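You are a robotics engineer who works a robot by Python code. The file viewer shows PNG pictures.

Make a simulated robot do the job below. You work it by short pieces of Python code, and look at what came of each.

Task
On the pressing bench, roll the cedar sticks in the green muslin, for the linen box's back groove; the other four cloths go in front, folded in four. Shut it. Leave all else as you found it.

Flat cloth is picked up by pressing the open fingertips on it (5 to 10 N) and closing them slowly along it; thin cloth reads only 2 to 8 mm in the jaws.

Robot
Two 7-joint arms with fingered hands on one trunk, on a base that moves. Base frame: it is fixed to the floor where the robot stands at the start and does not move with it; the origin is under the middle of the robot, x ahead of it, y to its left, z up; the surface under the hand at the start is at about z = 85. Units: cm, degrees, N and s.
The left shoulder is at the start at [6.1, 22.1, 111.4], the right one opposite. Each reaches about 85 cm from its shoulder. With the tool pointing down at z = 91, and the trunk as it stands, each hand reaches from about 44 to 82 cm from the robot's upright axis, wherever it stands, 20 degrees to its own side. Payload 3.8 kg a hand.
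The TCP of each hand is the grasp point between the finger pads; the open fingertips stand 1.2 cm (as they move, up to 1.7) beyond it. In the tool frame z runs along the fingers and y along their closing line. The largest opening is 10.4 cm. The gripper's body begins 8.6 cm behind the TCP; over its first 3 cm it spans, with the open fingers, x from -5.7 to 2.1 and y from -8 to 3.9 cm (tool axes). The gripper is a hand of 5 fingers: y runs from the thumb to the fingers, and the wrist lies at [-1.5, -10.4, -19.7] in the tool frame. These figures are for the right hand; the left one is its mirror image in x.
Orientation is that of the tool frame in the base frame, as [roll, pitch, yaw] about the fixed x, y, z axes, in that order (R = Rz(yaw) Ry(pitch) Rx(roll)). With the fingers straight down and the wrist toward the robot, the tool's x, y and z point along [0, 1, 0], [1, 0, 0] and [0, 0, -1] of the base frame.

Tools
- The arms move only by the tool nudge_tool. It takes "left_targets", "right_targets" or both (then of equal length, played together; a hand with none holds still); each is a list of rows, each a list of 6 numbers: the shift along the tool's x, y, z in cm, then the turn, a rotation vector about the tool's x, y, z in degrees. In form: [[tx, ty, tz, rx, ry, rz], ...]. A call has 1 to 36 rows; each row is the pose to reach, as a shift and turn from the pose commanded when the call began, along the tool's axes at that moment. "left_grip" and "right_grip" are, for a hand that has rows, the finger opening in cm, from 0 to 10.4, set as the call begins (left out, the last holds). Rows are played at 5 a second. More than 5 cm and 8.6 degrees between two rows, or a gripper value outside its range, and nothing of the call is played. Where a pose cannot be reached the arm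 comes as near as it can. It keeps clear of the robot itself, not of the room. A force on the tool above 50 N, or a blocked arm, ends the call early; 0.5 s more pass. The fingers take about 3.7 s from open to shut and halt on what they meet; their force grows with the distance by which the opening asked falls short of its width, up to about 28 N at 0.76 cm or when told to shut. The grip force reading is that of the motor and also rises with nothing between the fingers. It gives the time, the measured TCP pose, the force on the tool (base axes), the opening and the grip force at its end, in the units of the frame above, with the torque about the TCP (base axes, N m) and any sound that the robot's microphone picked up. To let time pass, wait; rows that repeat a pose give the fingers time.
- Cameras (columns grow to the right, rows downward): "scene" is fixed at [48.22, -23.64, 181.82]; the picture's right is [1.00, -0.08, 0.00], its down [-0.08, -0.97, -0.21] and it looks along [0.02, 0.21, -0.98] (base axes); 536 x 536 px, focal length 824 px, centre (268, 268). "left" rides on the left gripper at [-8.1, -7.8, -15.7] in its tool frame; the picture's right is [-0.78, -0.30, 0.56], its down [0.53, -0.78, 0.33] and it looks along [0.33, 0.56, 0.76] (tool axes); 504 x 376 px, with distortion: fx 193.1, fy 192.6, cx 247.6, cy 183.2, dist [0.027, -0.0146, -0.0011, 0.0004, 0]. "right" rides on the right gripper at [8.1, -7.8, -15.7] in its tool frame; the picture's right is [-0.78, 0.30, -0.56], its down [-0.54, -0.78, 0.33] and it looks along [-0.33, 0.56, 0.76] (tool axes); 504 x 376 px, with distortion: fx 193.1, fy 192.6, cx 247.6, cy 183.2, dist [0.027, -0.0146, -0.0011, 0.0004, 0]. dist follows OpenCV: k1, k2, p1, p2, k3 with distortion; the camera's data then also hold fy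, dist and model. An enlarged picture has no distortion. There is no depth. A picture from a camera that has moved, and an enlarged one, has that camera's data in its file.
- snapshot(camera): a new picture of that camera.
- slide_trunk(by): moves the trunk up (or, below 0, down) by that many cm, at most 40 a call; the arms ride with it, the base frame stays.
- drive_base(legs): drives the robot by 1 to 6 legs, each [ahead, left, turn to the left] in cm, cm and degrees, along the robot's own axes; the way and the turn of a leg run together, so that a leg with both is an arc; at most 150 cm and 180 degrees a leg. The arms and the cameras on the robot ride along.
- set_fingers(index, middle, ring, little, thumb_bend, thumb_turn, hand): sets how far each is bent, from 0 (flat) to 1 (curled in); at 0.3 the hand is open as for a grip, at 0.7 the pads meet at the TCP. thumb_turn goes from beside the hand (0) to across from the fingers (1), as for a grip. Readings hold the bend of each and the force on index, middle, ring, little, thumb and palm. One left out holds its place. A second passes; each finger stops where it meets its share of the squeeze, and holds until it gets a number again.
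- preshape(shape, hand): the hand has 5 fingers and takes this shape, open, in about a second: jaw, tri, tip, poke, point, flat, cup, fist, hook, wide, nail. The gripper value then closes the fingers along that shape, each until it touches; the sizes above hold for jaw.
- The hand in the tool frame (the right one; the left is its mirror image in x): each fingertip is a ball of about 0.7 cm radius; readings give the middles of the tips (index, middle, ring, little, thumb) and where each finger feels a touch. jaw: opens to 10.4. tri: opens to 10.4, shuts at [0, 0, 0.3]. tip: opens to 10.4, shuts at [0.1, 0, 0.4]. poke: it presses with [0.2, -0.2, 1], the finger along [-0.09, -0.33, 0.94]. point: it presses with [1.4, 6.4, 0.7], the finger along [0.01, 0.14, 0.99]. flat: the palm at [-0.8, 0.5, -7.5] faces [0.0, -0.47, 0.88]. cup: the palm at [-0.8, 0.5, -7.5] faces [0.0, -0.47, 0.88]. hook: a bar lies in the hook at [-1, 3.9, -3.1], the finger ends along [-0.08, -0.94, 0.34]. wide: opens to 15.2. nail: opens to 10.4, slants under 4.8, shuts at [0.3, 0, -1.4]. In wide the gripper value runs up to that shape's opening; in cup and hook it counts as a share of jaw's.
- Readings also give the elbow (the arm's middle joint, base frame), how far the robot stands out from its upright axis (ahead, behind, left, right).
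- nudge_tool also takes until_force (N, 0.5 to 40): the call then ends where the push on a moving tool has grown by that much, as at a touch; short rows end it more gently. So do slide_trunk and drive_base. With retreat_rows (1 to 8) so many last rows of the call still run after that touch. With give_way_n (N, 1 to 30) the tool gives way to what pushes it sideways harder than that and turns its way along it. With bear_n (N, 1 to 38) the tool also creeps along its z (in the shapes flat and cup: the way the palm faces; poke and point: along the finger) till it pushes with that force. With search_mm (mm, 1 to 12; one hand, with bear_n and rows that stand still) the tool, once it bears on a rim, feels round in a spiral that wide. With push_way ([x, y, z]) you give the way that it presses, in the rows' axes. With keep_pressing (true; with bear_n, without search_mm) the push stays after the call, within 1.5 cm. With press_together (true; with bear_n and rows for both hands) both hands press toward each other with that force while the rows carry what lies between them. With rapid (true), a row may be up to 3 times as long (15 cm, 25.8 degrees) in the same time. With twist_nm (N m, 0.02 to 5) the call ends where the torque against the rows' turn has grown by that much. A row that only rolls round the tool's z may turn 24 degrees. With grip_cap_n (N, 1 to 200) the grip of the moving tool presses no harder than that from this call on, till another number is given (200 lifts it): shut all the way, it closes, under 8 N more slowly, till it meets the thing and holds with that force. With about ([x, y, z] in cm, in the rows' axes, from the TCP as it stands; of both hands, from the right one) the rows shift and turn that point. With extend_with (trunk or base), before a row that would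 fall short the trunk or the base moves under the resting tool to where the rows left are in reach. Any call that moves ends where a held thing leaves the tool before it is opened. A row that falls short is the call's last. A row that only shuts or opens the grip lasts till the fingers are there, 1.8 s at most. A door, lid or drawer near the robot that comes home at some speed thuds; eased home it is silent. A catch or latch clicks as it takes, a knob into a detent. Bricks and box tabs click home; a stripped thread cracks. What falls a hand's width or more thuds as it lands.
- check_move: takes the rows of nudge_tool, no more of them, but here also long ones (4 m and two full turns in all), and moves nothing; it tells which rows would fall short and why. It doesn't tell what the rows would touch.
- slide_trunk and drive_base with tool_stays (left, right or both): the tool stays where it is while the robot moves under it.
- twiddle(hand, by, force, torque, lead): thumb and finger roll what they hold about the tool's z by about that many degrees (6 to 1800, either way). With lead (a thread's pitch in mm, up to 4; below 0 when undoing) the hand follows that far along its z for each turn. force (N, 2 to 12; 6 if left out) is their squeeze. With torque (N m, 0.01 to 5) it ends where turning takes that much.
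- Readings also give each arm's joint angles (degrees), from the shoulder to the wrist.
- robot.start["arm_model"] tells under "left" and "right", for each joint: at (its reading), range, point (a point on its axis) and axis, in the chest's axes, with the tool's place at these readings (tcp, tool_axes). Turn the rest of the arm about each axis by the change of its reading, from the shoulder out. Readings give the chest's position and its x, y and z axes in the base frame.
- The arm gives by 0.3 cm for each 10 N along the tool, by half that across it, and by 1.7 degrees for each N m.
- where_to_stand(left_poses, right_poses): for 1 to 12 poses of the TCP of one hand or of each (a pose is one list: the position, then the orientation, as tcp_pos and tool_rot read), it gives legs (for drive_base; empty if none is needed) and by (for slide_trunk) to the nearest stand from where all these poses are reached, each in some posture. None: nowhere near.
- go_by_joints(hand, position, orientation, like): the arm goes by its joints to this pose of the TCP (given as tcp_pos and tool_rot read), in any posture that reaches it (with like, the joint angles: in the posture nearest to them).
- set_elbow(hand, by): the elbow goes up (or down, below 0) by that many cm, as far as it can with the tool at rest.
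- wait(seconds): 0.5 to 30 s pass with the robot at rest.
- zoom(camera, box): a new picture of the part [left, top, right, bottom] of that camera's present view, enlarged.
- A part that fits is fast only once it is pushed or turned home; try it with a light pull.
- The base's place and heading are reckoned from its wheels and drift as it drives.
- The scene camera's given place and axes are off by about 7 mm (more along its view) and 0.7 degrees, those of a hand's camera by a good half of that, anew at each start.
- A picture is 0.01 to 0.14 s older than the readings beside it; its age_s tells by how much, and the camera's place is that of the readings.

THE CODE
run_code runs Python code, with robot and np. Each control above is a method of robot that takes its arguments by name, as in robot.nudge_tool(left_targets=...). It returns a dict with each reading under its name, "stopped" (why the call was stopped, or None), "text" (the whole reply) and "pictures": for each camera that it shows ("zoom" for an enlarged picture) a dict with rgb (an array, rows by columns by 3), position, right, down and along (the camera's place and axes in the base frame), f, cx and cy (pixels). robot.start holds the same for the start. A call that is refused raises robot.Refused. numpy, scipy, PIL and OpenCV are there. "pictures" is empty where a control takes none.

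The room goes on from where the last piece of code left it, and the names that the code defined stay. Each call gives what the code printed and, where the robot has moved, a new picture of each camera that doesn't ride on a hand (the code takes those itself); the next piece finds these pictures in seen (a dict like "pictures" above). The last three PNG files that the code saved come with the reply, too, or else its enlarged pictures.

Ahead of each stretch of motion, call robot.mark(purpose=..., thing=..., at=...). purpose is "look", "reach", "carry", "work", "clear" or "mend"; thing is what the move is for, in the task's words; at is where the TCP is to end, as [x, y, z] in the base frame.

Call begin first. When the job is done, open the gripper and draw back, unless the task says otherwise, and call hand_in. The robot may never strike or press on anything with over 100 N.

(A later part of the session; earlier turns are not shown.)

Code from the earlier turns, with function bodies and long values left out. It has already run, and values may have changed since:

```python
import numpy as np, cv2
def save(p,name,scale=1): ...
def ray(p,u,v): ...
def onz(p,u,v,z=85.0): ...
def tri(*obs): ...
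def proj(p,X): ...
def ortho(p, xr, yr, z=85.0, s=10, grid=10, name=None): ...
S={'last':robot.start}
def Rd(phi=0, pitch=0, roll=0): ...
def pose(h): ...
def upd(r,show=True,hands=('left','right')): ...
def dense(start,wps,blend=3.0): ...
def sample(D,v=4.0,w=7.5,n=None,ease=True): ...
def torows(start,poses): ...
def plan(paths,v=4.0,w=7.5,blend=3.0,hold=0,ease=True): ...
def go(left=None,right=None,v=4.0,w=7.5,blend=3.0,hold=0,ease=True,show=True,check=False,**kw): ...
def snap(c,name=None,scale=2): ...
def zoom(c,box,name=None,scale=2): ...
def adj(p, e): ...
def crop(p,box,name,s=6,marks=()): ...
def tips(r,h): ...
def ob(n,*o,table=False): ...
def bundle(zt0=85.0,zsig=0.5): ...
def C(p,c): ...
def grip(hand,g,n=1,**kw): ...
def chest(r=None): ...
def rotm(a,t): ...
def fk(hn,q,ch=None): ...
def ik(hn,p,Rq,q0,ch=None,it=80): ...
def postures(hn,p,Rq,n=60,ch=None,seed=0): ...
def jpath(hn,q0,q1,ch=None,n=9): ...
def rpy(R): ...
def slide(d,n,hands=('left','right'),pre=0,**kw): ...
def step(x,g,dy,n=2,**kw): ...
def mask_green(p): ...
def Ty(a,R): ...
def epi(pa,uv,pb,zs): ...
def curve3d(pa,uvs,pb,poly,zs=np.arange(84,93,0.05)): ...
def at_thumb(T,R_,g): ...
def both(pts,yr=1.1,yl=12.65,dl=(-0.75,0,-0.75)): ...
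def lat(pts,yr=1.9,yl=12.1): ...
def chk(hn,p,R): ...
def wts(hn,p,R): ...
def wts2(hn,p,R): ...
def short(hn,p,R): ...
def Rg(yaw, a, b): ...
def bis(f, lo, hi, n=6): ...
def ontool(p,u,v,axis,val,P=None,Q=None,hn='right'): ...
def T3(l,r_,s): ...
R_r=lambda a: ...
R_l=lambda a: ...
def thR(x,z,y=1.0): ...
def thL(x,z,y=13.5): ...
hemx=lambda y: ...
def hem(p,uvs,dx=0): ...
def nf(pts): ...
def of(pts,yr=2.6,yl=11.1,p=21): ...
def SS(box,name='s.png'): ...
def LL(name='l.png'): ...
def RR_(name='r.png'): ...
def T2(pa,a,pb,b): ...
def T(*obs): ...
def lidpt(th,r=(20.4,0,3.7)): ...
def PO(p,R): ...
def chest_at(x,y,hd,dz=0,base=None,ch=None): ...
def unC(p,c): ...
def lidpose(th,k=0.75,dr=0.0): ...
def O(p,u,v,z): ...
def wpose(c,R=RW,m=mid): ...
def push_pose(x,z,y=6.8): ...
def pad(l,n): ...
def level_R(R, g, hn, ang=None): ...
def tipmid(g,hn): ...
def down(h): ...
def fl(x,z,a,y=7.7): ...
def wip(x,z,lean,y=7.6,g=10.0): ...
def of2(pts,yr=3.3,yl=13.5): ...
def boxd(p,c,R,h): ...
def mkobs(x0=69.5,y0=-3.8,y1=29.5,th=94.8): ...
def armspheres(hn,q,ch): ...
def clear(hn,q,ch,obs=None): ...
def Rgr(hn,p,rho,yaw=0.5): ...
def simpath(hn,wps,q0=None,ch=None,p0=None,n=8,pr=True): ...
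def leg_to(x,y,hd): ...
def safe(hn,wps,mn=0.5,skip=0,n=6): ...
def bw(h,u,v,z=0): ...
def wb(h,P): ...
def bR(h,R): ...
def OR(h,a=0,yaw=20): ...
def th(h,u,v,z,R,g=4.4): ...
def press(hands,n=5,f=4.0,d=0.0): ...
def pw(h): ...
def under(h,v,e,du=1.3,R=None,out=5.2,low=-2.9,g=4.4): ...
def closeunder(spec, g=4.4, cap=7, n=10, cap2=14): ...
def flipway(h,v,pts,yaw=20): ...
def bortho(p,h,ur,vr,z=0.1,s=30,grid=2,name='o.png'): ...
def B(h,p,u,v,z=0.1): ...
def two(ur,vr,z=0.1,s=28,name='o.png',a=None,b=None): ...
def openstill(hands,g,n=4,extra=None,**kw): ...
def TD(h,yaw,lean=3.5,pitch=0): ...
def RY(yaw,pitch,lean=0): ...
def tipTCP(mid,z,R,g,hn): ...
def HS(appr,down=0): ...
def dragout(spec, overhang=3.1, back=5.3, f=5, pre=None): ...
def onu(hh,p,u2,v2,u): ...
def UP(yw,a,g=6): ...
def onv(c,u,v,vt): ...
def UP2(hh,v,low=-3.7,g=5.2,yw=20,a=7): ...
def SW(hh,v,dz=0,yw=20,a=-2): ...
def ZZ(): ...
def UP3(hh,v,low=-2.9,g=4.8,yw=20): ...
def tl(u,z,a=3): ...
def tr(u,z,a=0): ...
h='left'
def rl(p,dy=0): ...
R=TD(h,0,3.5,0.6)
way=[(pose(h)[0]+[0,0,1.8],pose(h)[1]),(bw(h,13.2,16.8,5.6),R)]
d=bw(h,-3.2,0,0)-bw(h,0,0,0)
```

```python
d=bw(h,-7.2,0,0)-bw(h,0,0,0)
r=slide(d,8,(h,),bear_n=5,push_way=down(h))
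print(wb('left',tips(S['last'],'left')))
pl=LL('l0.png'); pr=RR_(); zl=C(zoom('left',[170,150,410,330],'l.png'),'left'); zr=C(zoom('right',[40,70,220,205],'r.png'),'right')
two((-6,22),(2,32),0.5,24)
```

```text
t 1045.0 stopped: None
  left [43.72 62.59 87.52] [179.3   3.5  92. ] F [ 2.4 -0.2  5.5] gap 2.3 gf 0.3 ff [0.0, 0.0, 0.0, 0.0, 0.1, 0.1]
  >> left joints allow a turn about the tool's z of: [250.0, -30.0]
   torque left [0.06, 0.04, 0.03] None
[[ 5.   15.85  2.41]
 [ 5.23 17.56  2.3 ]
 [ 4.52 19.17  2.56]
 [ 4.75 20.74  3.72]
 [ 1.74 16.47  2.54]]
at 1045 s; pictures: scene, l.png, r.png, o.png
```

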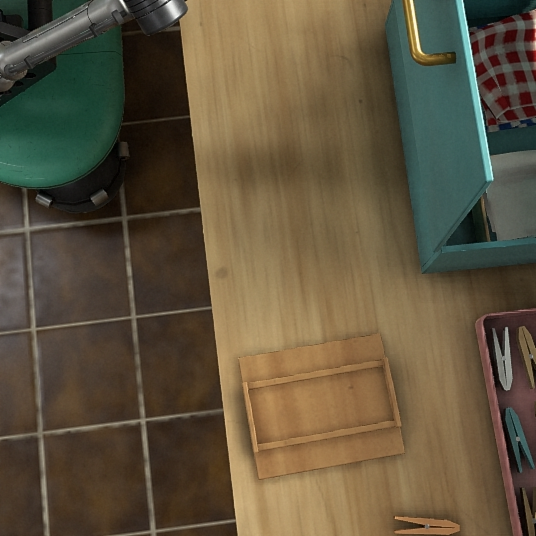

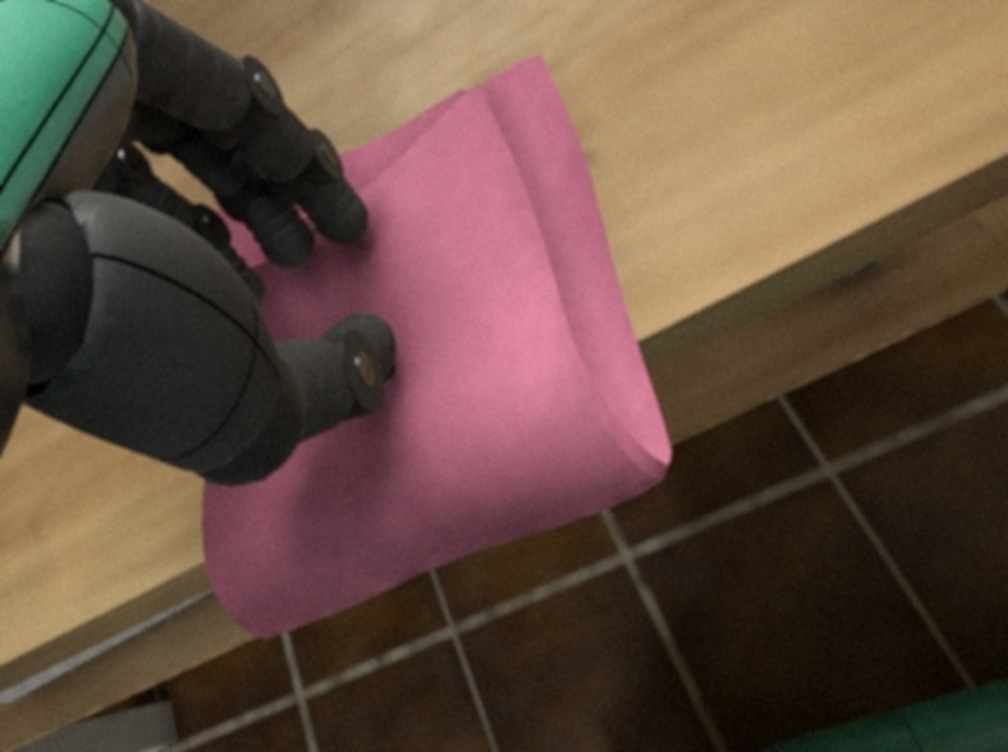

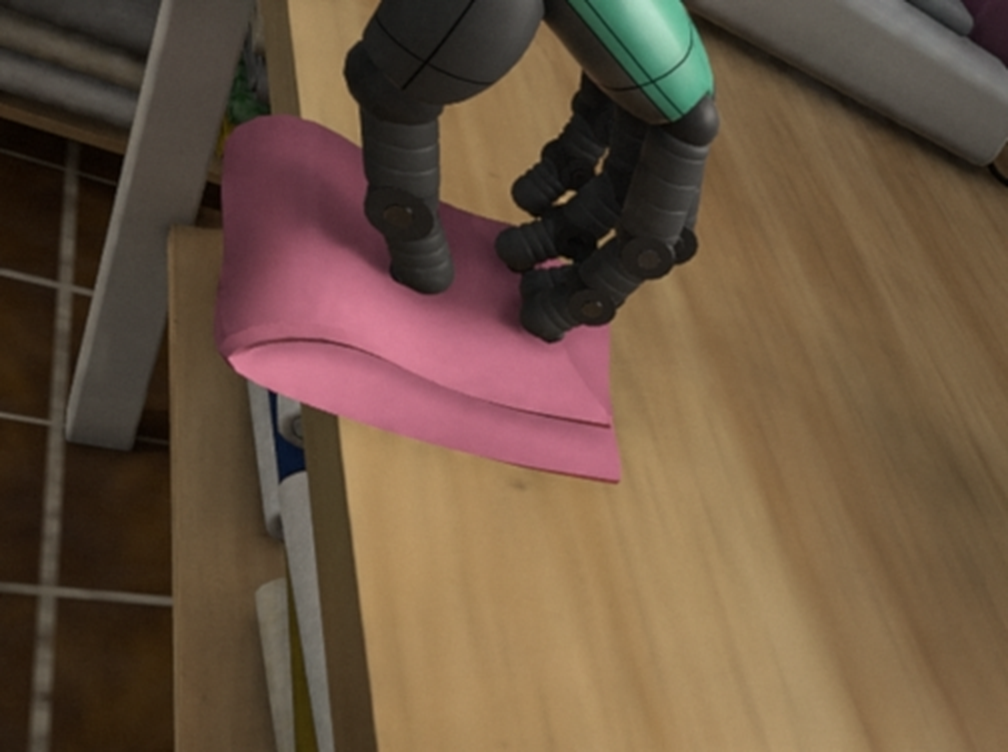

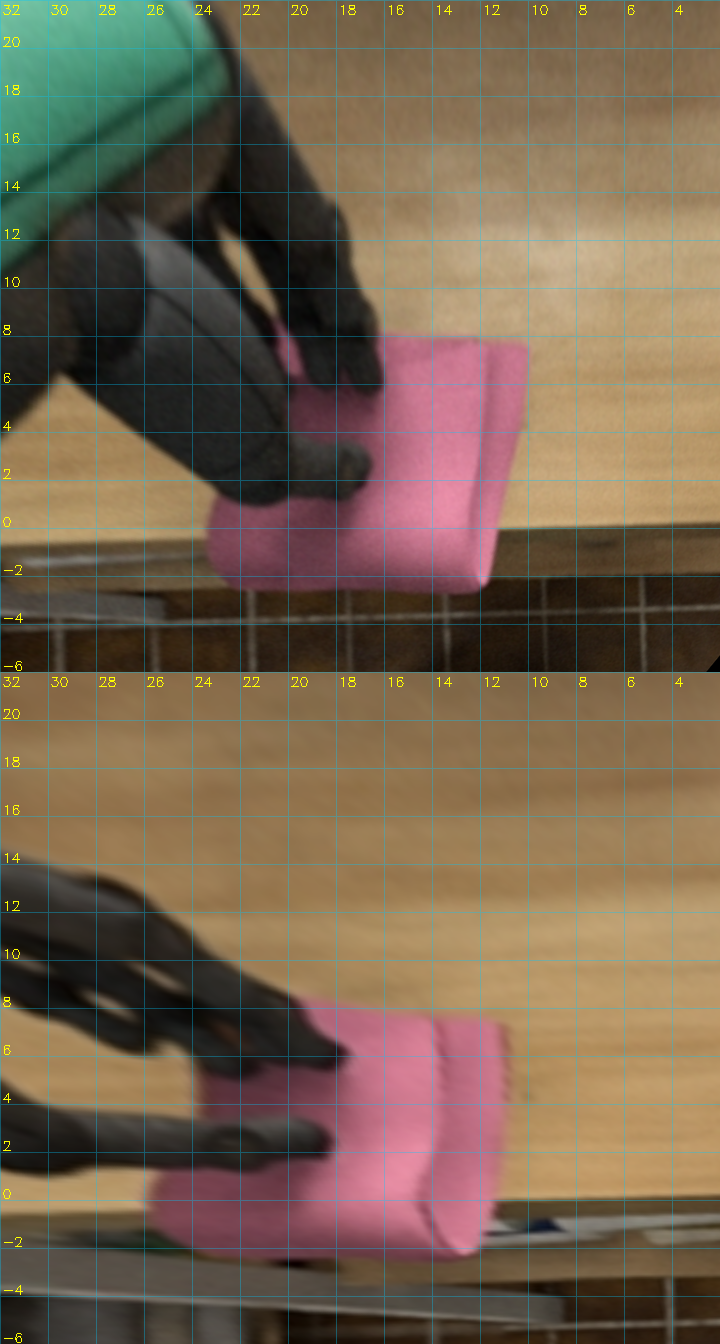

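```python
h='left'; v=16.3; g=5.8
P,Q=pose(h)
way=[(P+[0,0,3.4],Q),th(h,-2.5,v,6,OR(h,-38,0),g),th(h,-5.4,v,2.8,OR(h,-12,0),g),th(h,-4.5,v,-1.6,OR(h,0,0),g)]
r=go(left=way,check=True)
if 'short' not in r['text']:
    robot.mark(purpose='reach',thing='pink cloth: fold of the pack',at=list(map(float,way[-1][0])))
    r=go(left=way,left_grip=g,blend=2)
    pl=LL('l0.png'); pr=RR_(); zl=C(zoom('left',[170,130,390,295],'l.png'),'left'); zr=C(zoom('right',[40,70,220,205],'r.png'),'right')
    print(wb('left',tips(S['last'],'left')))
```

```text
10 rows: every row is in reach
left fingertips at the last pose, as now bent (base frame): [[38.3, 61.6, 87.7], [38.4, 63.4, 87.8], [37.7, 64.9, 87.5], [36.7, 66.4, 88.3], [36.5, 62.2, 84.9]]
t 1047.5 stopped: None
  left [37.23 62.21 86.45] [119.3   0.   92.3] F [ 0.5 -0.5  0.5] gap 5.68 gf 0.1 ff [0.1, 0.1, 0.0, 0.1, 0.1, 0.0]
  >> left joints allow a turn about the tool's z of: [280.0, -110.0]
[[-0.92 15.71  4.6 ]
 [-0.97 17.45  4.57]
 [-1.42 19.05  4.81]
 [-2.28 20.59  5.64]
 [-4.66 16.33 -1.71]]
at 1047 s; pictures: scene, l0.png, l.png, r.png
```

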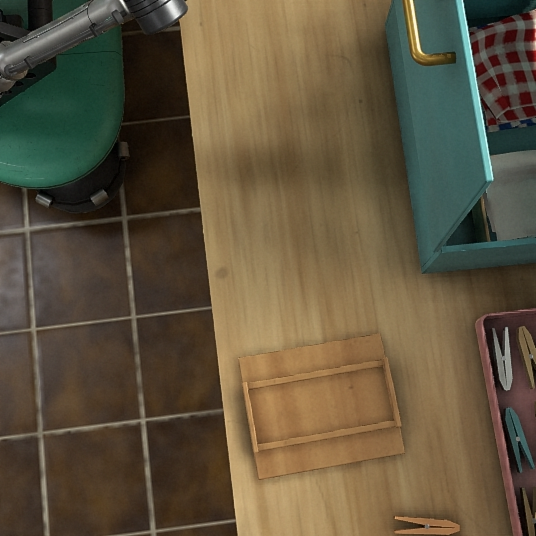

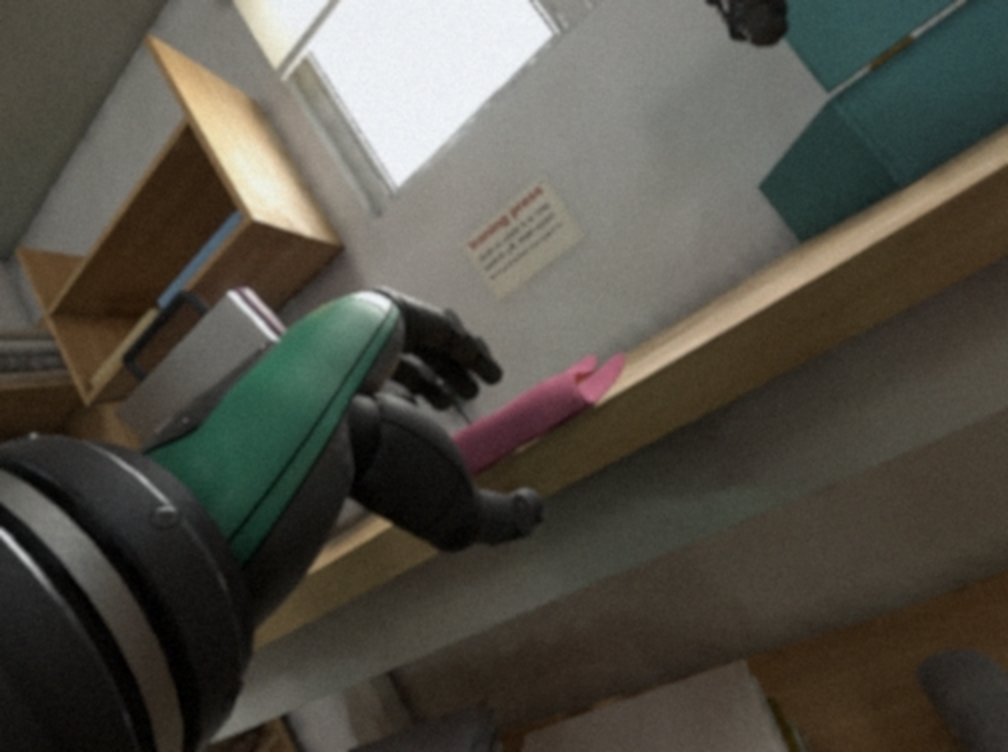

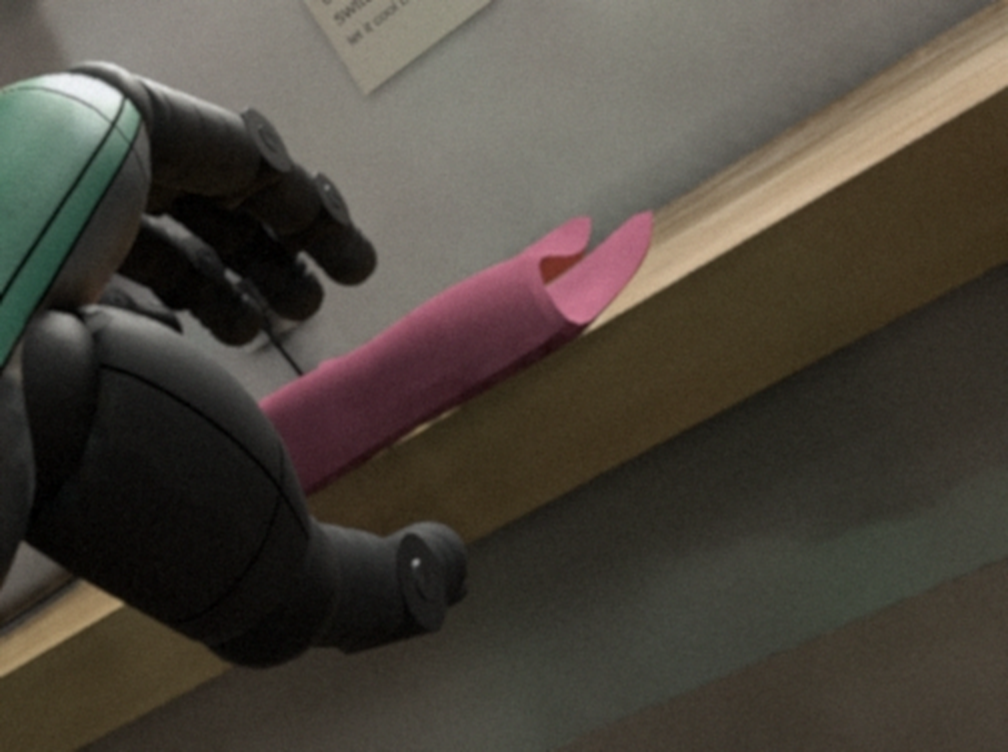

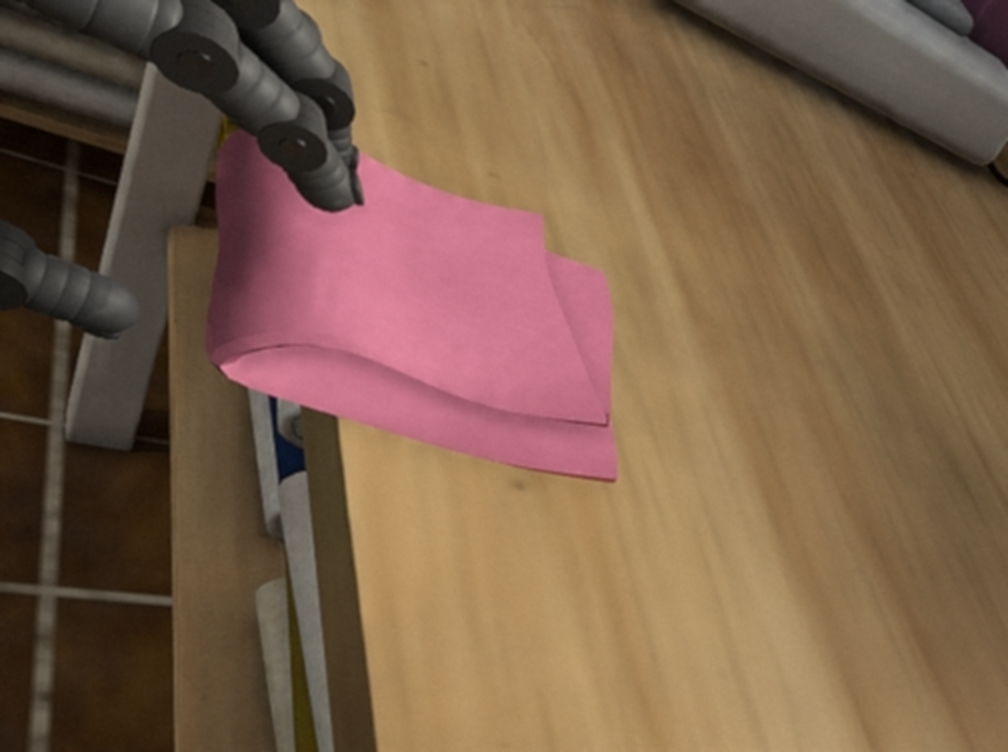

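```python
way=[th(h,-1.4,v,-1.4,OR(h,0,0),g),th(h,-1.1,v,-0.6,OR(h,0,0),g)]
r=go(left=way,v=2.0,blend=0.8,until_force=6)
print(wb('left',tips(S['last'],'left')))
if not r['stopped']:
    r=closeunder({h:(bw(h,-1.1,v,0.5),OR(h,0,0))},g=5.8,n=11,cap=8)
    print(wb('left',tips(S['last'],'left')))
pl=LL('l0.png'); zl=C(zoom('left',[190,140,390,290],'l.png'),'left'); zr=C(zoom('right',[40,70,220,205],'r.png'),'right')
```

```text
t 1049.4 stopped: None
  left [40.79 62.24 87.53] [119.    0.1  91.8] F [0.3 0.  0.1] gap 5.68 gf 0.1 ff [0.0, 0.0, 0.1, 0.0, 0.1, 0.1]
  >> left joints allow a turn about the tool's z of: [290.0, -120.0]
[[ 2.62 15.59  5.7 ]
 [ 2.59 17.33  5.66]
 [ 2.15 18.94  5.9 ]
 [ 1.3  20.49  6.71]
 [-1.09 16.23 -0.64]]
t 1052.4 stopped: None
  left [39.32 62.33 86.44] [118.6   0.1  92.4] F [1.  1.2 6.4] gap 0.48 gf 8.1 ff [0.1, 0.1, 0.1, 0.0, 0.0, 0.0]
  >> left joints allow a turn about the tool's z of: [280.0, -110.0]
[[ 0.09 15.79  2.36]
 [-0.2  17.57  2.11]
 [-0.64 19.25  2.02]
 [-1.93 20.69  2.37]
 [-1.52 16.31  0.03]]
at 1052 s; pictures: scene, l0.png, l.png, r.png
```

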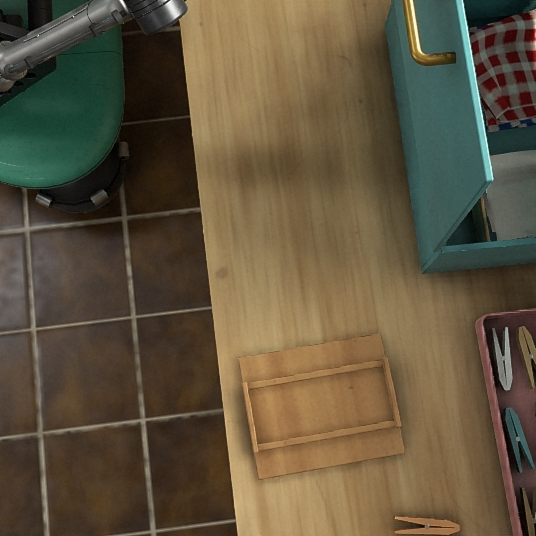

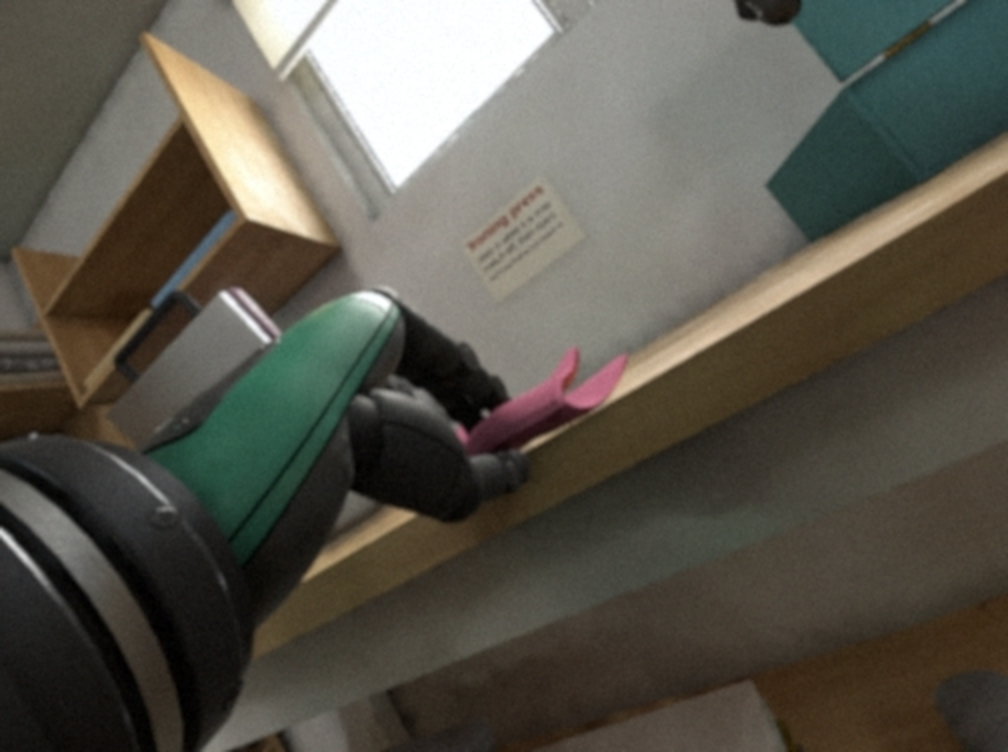

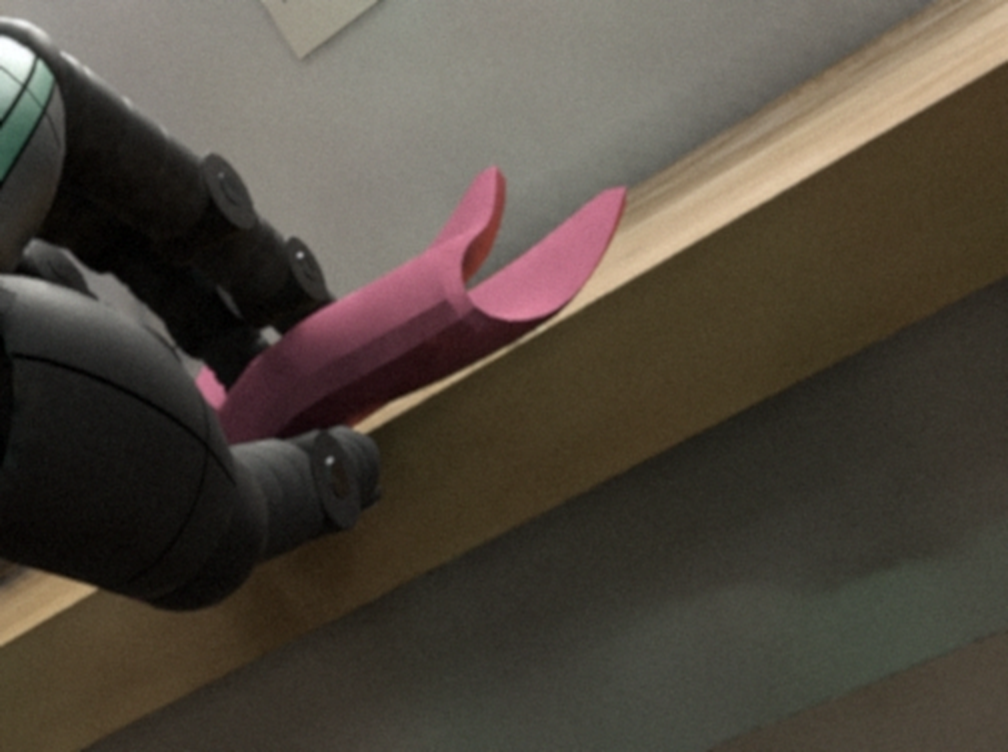

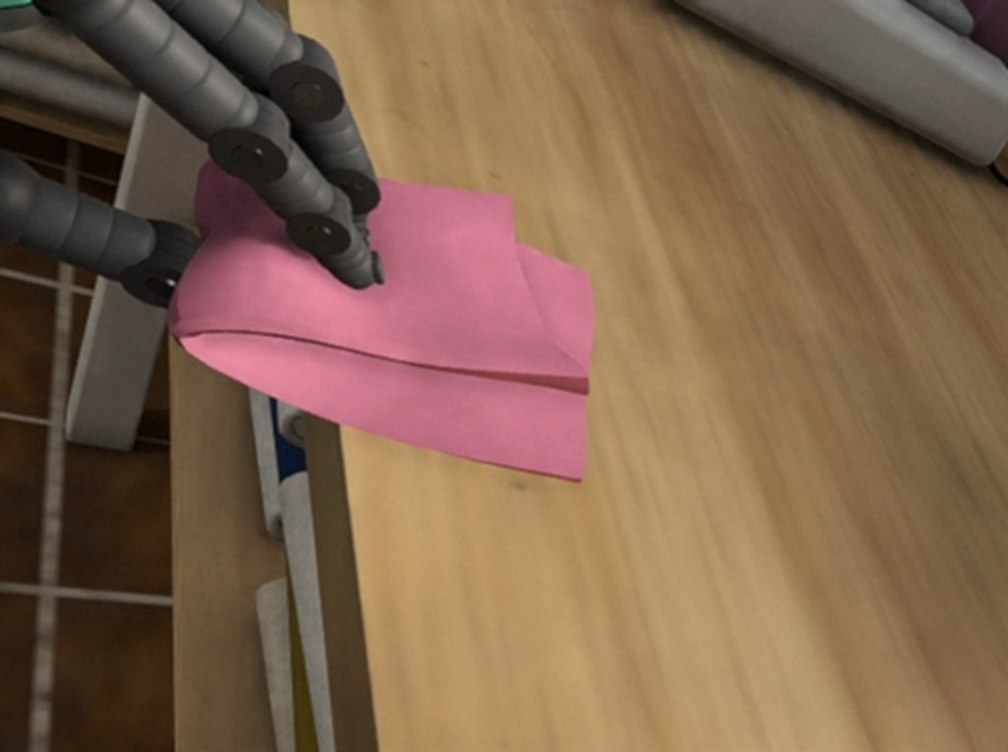

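```python
Pm=np.array([72.5,44,106.5])
way=[(bw(h,-0.3,v,4),OR(h,-4,0)),(bw(h,6,v,13),OR(h,-14,4))]
P2=way[-1][0]
way2=way+[(np.array([(P2[0]+Pm[0])/2,(P2[1]+Pm[1])/2+1,102.5]),RY(-15,40)),(Pm,RY(-48,28))]
OBSB=mkobs(68.6,-3.0,29.9)
ok=safe('left',way2,0.5,skip=8)
r=go(left=way2,check=True)
print(pose('right')[0])
if 'short' not in r['text']:
    robot.mark(purpose='carry',thing='pink cloth to the linen box',at=[83.3,9,90.5])
    r=go(left=way,v=2.2,blend=2,grip_cap_n=12)
    pl=LL('l.png'); pr=RR_()
```

```text
worst (12.1, 'flange', 'bench') err 0.02
14 rows: every row is in reach
left fingertips at the last pose, as now bent (base frame): [[73.0, 42.6, 106.0], [74.1, 44.1, 106.0], [75.0, 45.5, 106.1], [75.6, 47.1, 107.1], [71.7, 44.9, 104.8]]
[50.14 36.42 97.99]
t 1054.4 stopped: None
  left [46.4  62.41 97.51] [133.4   0.8  88.2] F [ 0.3  0.1 -0.2] gap 0.08 gf 11.8 ff [0.0, 0.0, 0.0, 0.0, 0.1, 0.1]
  >> left joints allow a turn about the tool's z of: [330.0, -90.0]
at 1055 s; pictures: scene, l.png, r.png
```

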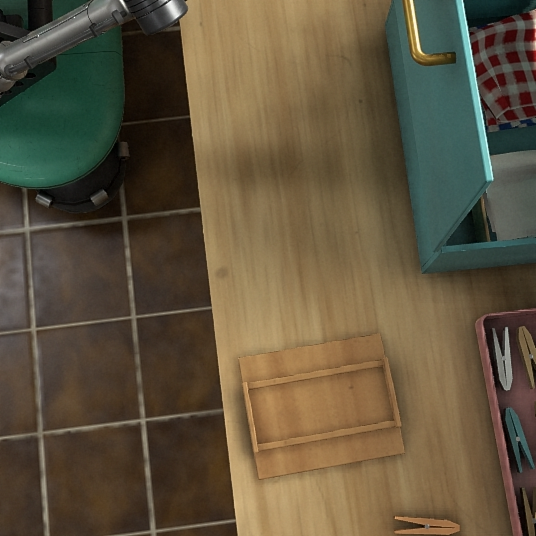

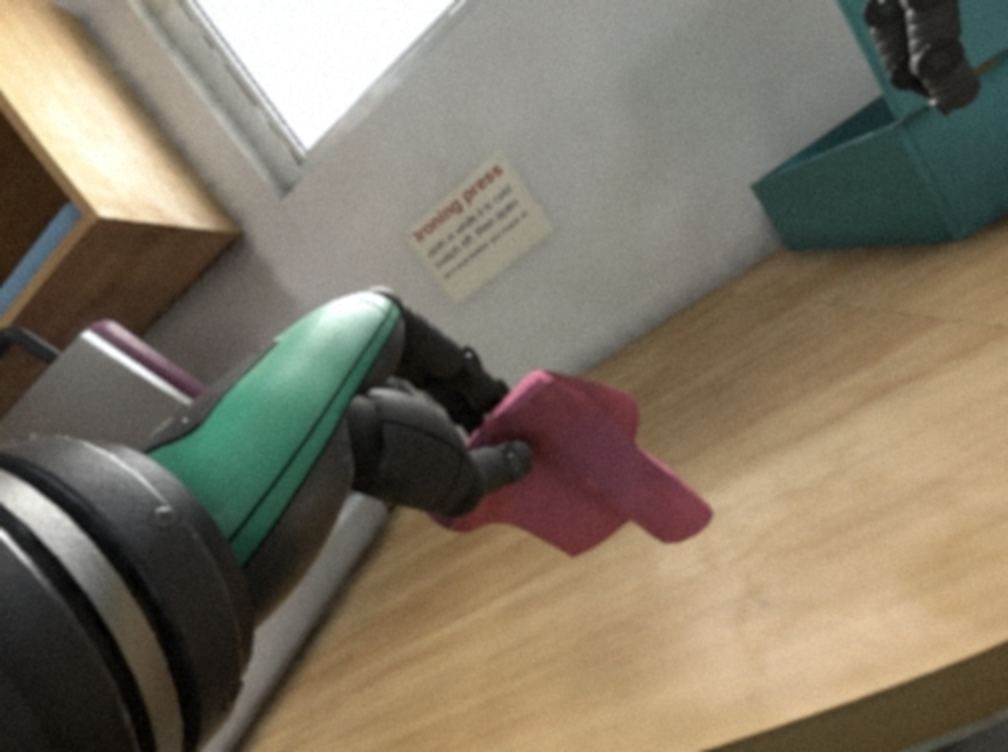

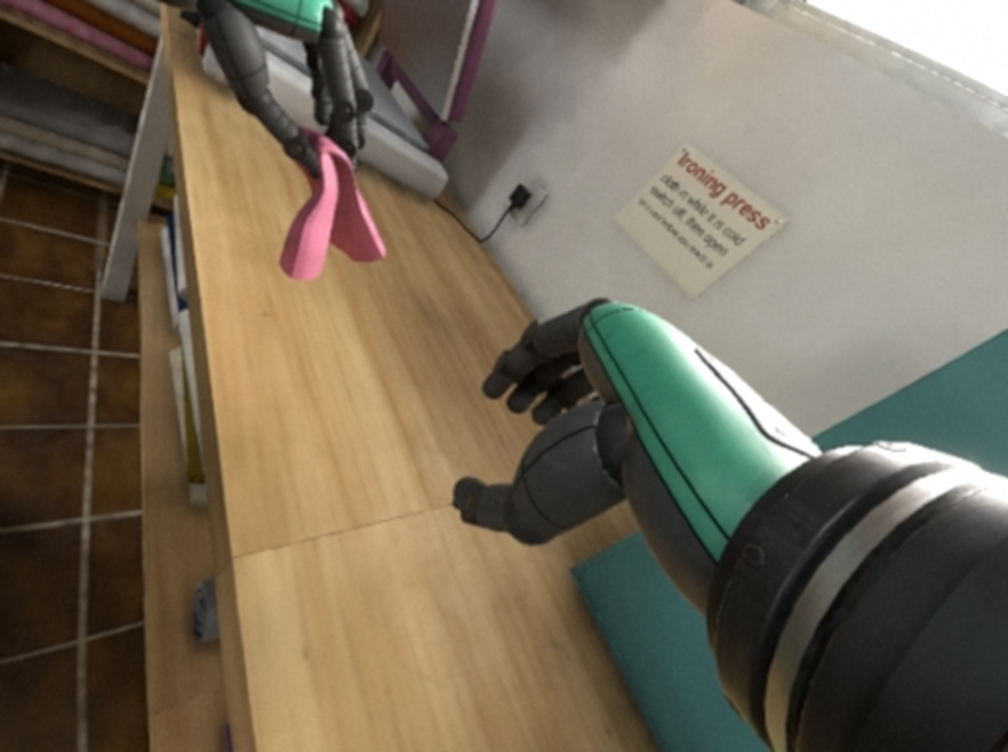

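```python
zl=C(zoom('left',[200,160,380,295],'l.png'),'left'); zr=C(zoom('right',[90,45,230,150],'r.png'),'right')
print(wb('left',tips(S['last'],'left')))
```

```text
[[ 6.94 15.31 12.92]
 [ 6.87 17.2  12.86]
 [ 6.42 19.01 12.82]
 [ 5.68 20.55 13.6 ]
 [ 5.23 15.83 11.47]]
at 1055 s; pictures: l.png, r.png
```

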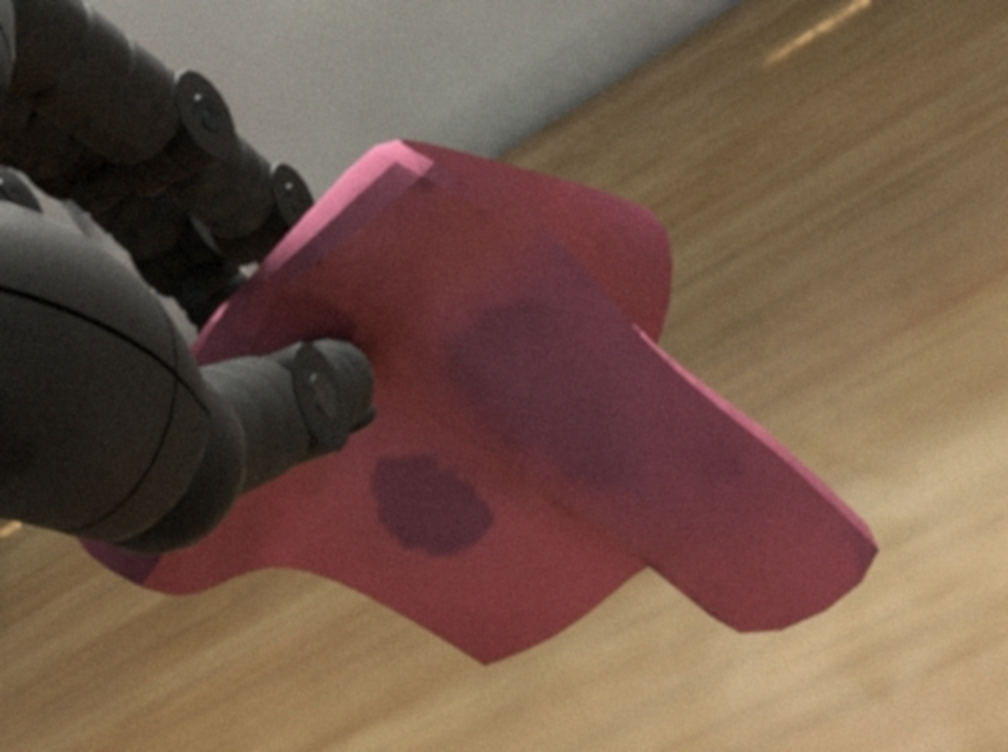

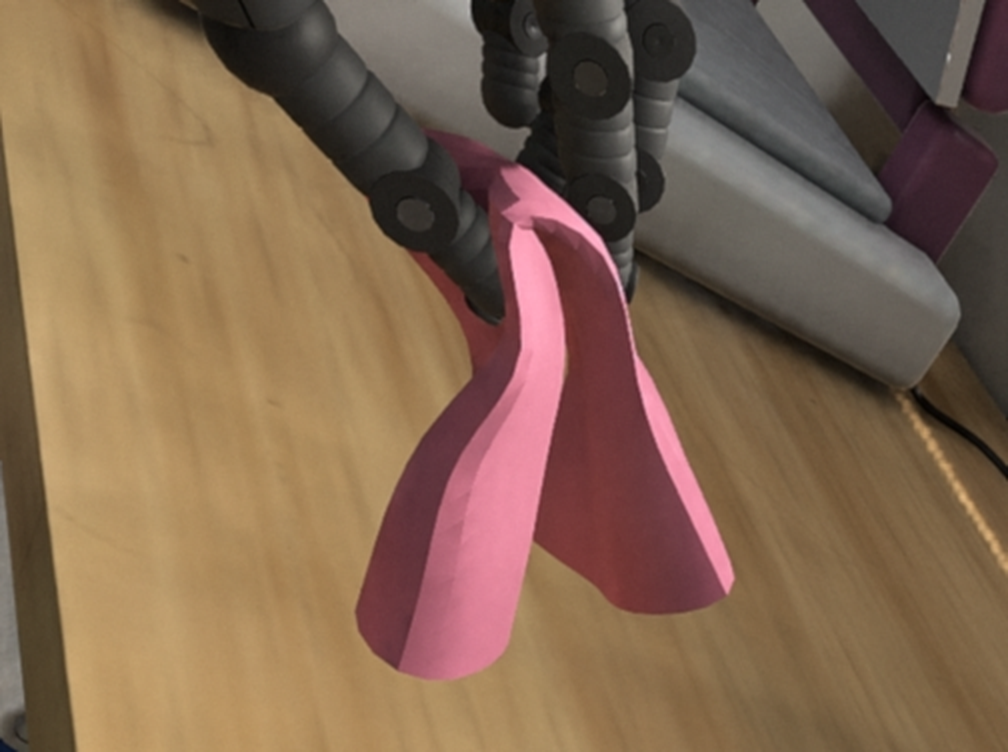

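```python
for nm,a,b in [('fold spine',(398,145),(520,225)),('lower spine end',(876,548),(403,668)),('lower bulge',(745,630),(358,612)),('upper spine end',(660,222),(730,592)),('thumb screw',(320,388),(414,212))]:
    res=T((zl,)+a,(rl(zr),)+b); print(nm,wb('left',res[0]),res[1], 'tool',pose(h)[1].inv().apply(res[0]-pose(h)[0]).round(1))
for z in (3,4,5,6): print(z,B('left',zl,487,662,z),B('left',zl,650,568,z))
zs=SS([420,0,536,280],'s.png')
```

```text
fold spine [ 3.88 12.15 14.4 ] [0.38, 0.38] tool [-4.2 -0.1 -2.5]
lower spine end [4.79 9.83 4.97] [0.01, 0.01] tool [-6.3 -6.3  4.8]
lower bulge [ 4.51 12.22  4.57] [0.19, 0.19] tool [-4.  -6.8  4.7]
upper spine end [10.36  9.98  9.31] [0.14, 0.14] tool [-5.8  0.7  5.8]
thumb screw [ 3.15 15.15 12.29] [0.15, 0.15] tool [-1.2 -2.3 -1.8]
3 [ 8.87 18.09  3.  ] [ 9.38 14.04  3.  ]
4 [ 7.52 17.51  4.  ] [ 7.99 13.73  4.  ]
5 [ 6.17 16.93  5.  ] [ 6.61 13.42  5.  ]
6 [ 4.82 16.35  6.  ] [ 5.23 13.11  6.  ]
at 1055 s; pictures: s.png
```

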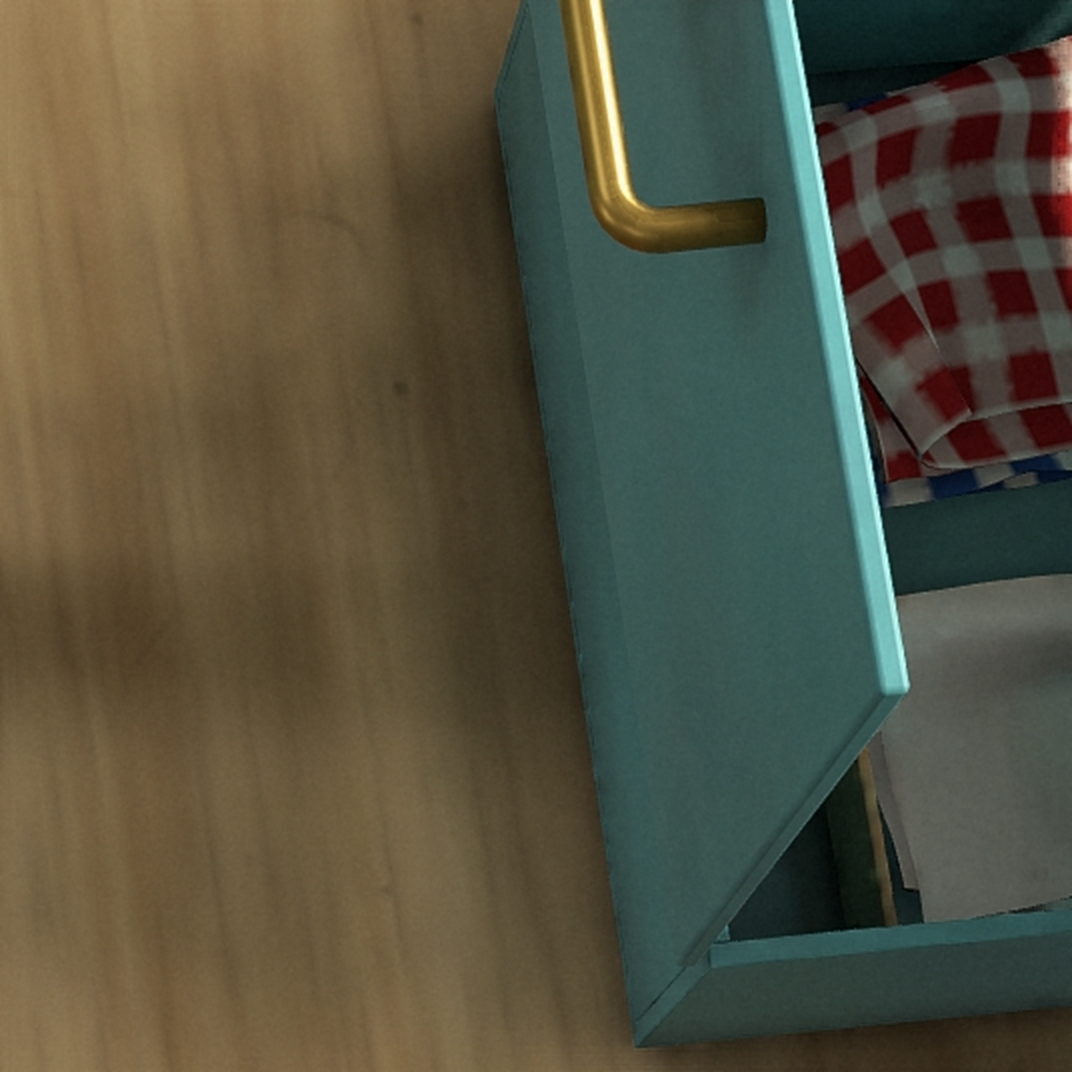

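```python
r=go(left=way2[2:],v=3.2,w=6,blend=4)
if not r['stopped']:
    leg=leg_to(13.8,31,-43.5); print(leg)
    r=upd(robot.drive_base(legs=[leg],tool_stays='left'))
    print(S['last']['robot x, y, heading'])
pl=LL('l.png'); pr=RR_()
```

```text
t 1057.9 stopped: None
  left [ 72.57  44.14 106.49] [152.2   0.   42. ] F [0.1 0.1 0.1] gap 0.0 gf 12.2 ff [0.0, 0.0, 0.1, 0.1, 0.1, 0.0]
  >> left joints allow a turn about the tool's z of: [0.0, 0.0]
[20.986133041168227, -22.991463404617516, -45.2]
t 1065.2 stopped: None
  left [ 72.24  44.72 106.49] [152.   -0.1  42.8] F [ 0.  -0.2 -0.1] gap 0.0 gf 12.0 ff [0.1, 0.0, 0.0, 0.0, 0.0, 0.1]
  right [ 31.24 -18.58  97.99] [154.9   0.5 102.5] F [0.7 0.2 0.1] gap 4.34 gf 0.0 ff [0.1, 0.0, 0.0, 0.0, 0.0, 0.0]
[13.85, 31.37, -43.0]
at 1065 s; pictures: scene, l.png, r.png
```

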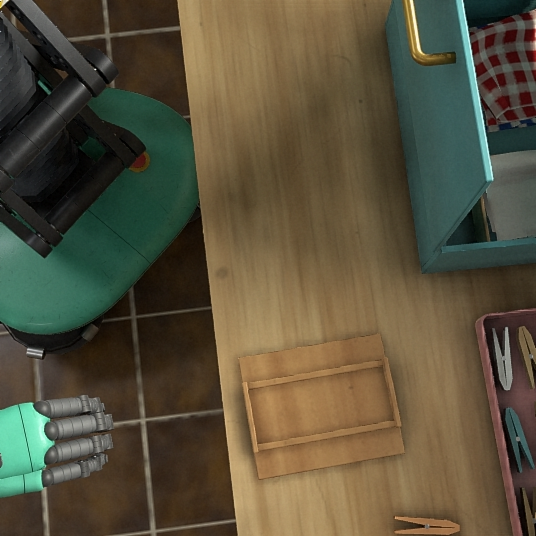

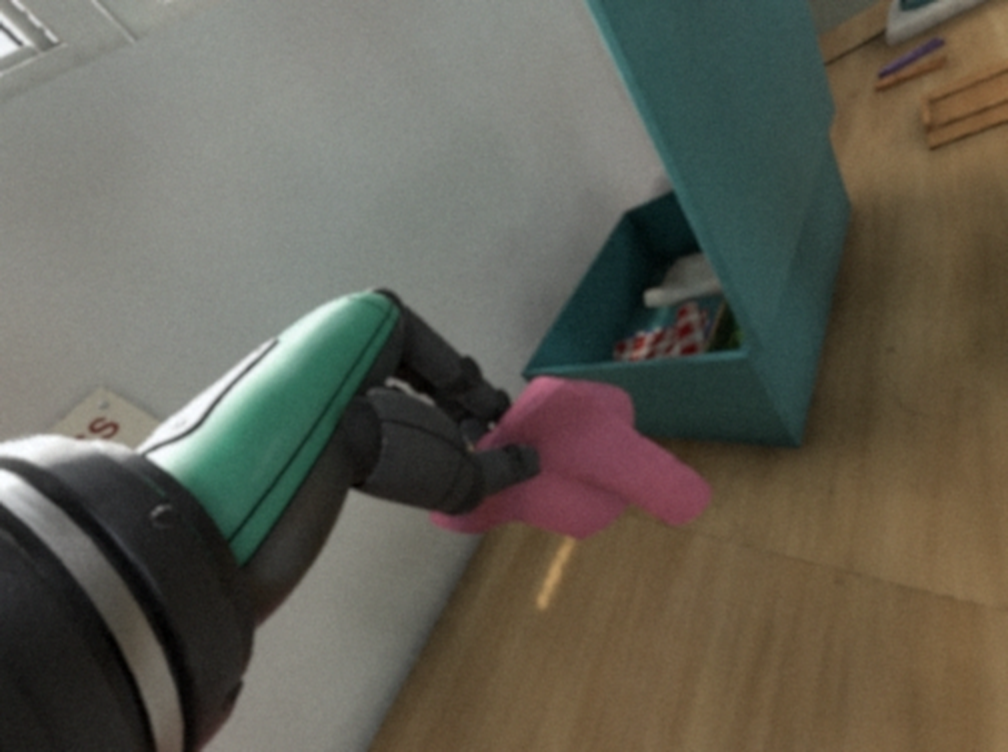

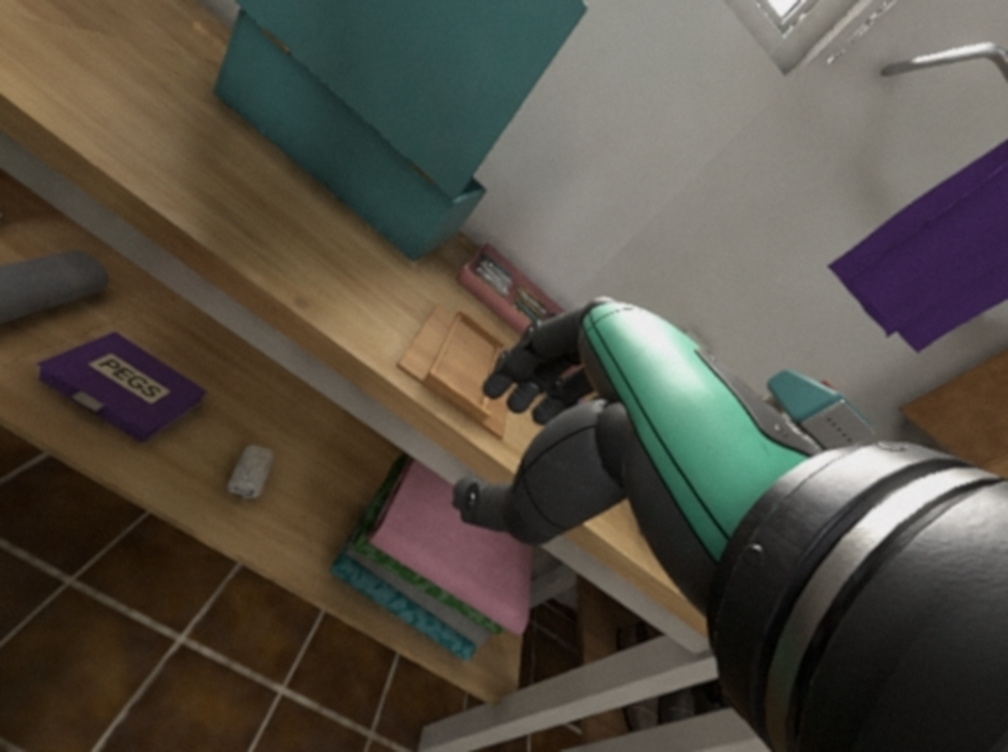

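```python
print('near-left bottom',O(pl,800,445,84.8),'near-right bottom',O(pl,851,207,84.8))
print('rim far-left',O(pl,523,374,95.35),'rim near-left',O(pl,748,356,95.35),'rim far-right',O(pl,626,211,95.35))
zl=C(zoom('left',[200,160,380,295],'l.png'),'left')
print(S['last']['left_joint angles'])
```

```text
near-left bottom [68.39 29.45 84.8 ] near-right bottom [69.87 -3.5  84.8 ]
rim far-left [92.06 30.93 95.35] rim near-left [68.67 29.49 95.35] rim far-right [93.79 -2.38 95.35]
[96.2, 139.7, -89.5, 127.8, 119.8, -30.0, -33.1]
at 1065 s; pictures: l.png
```

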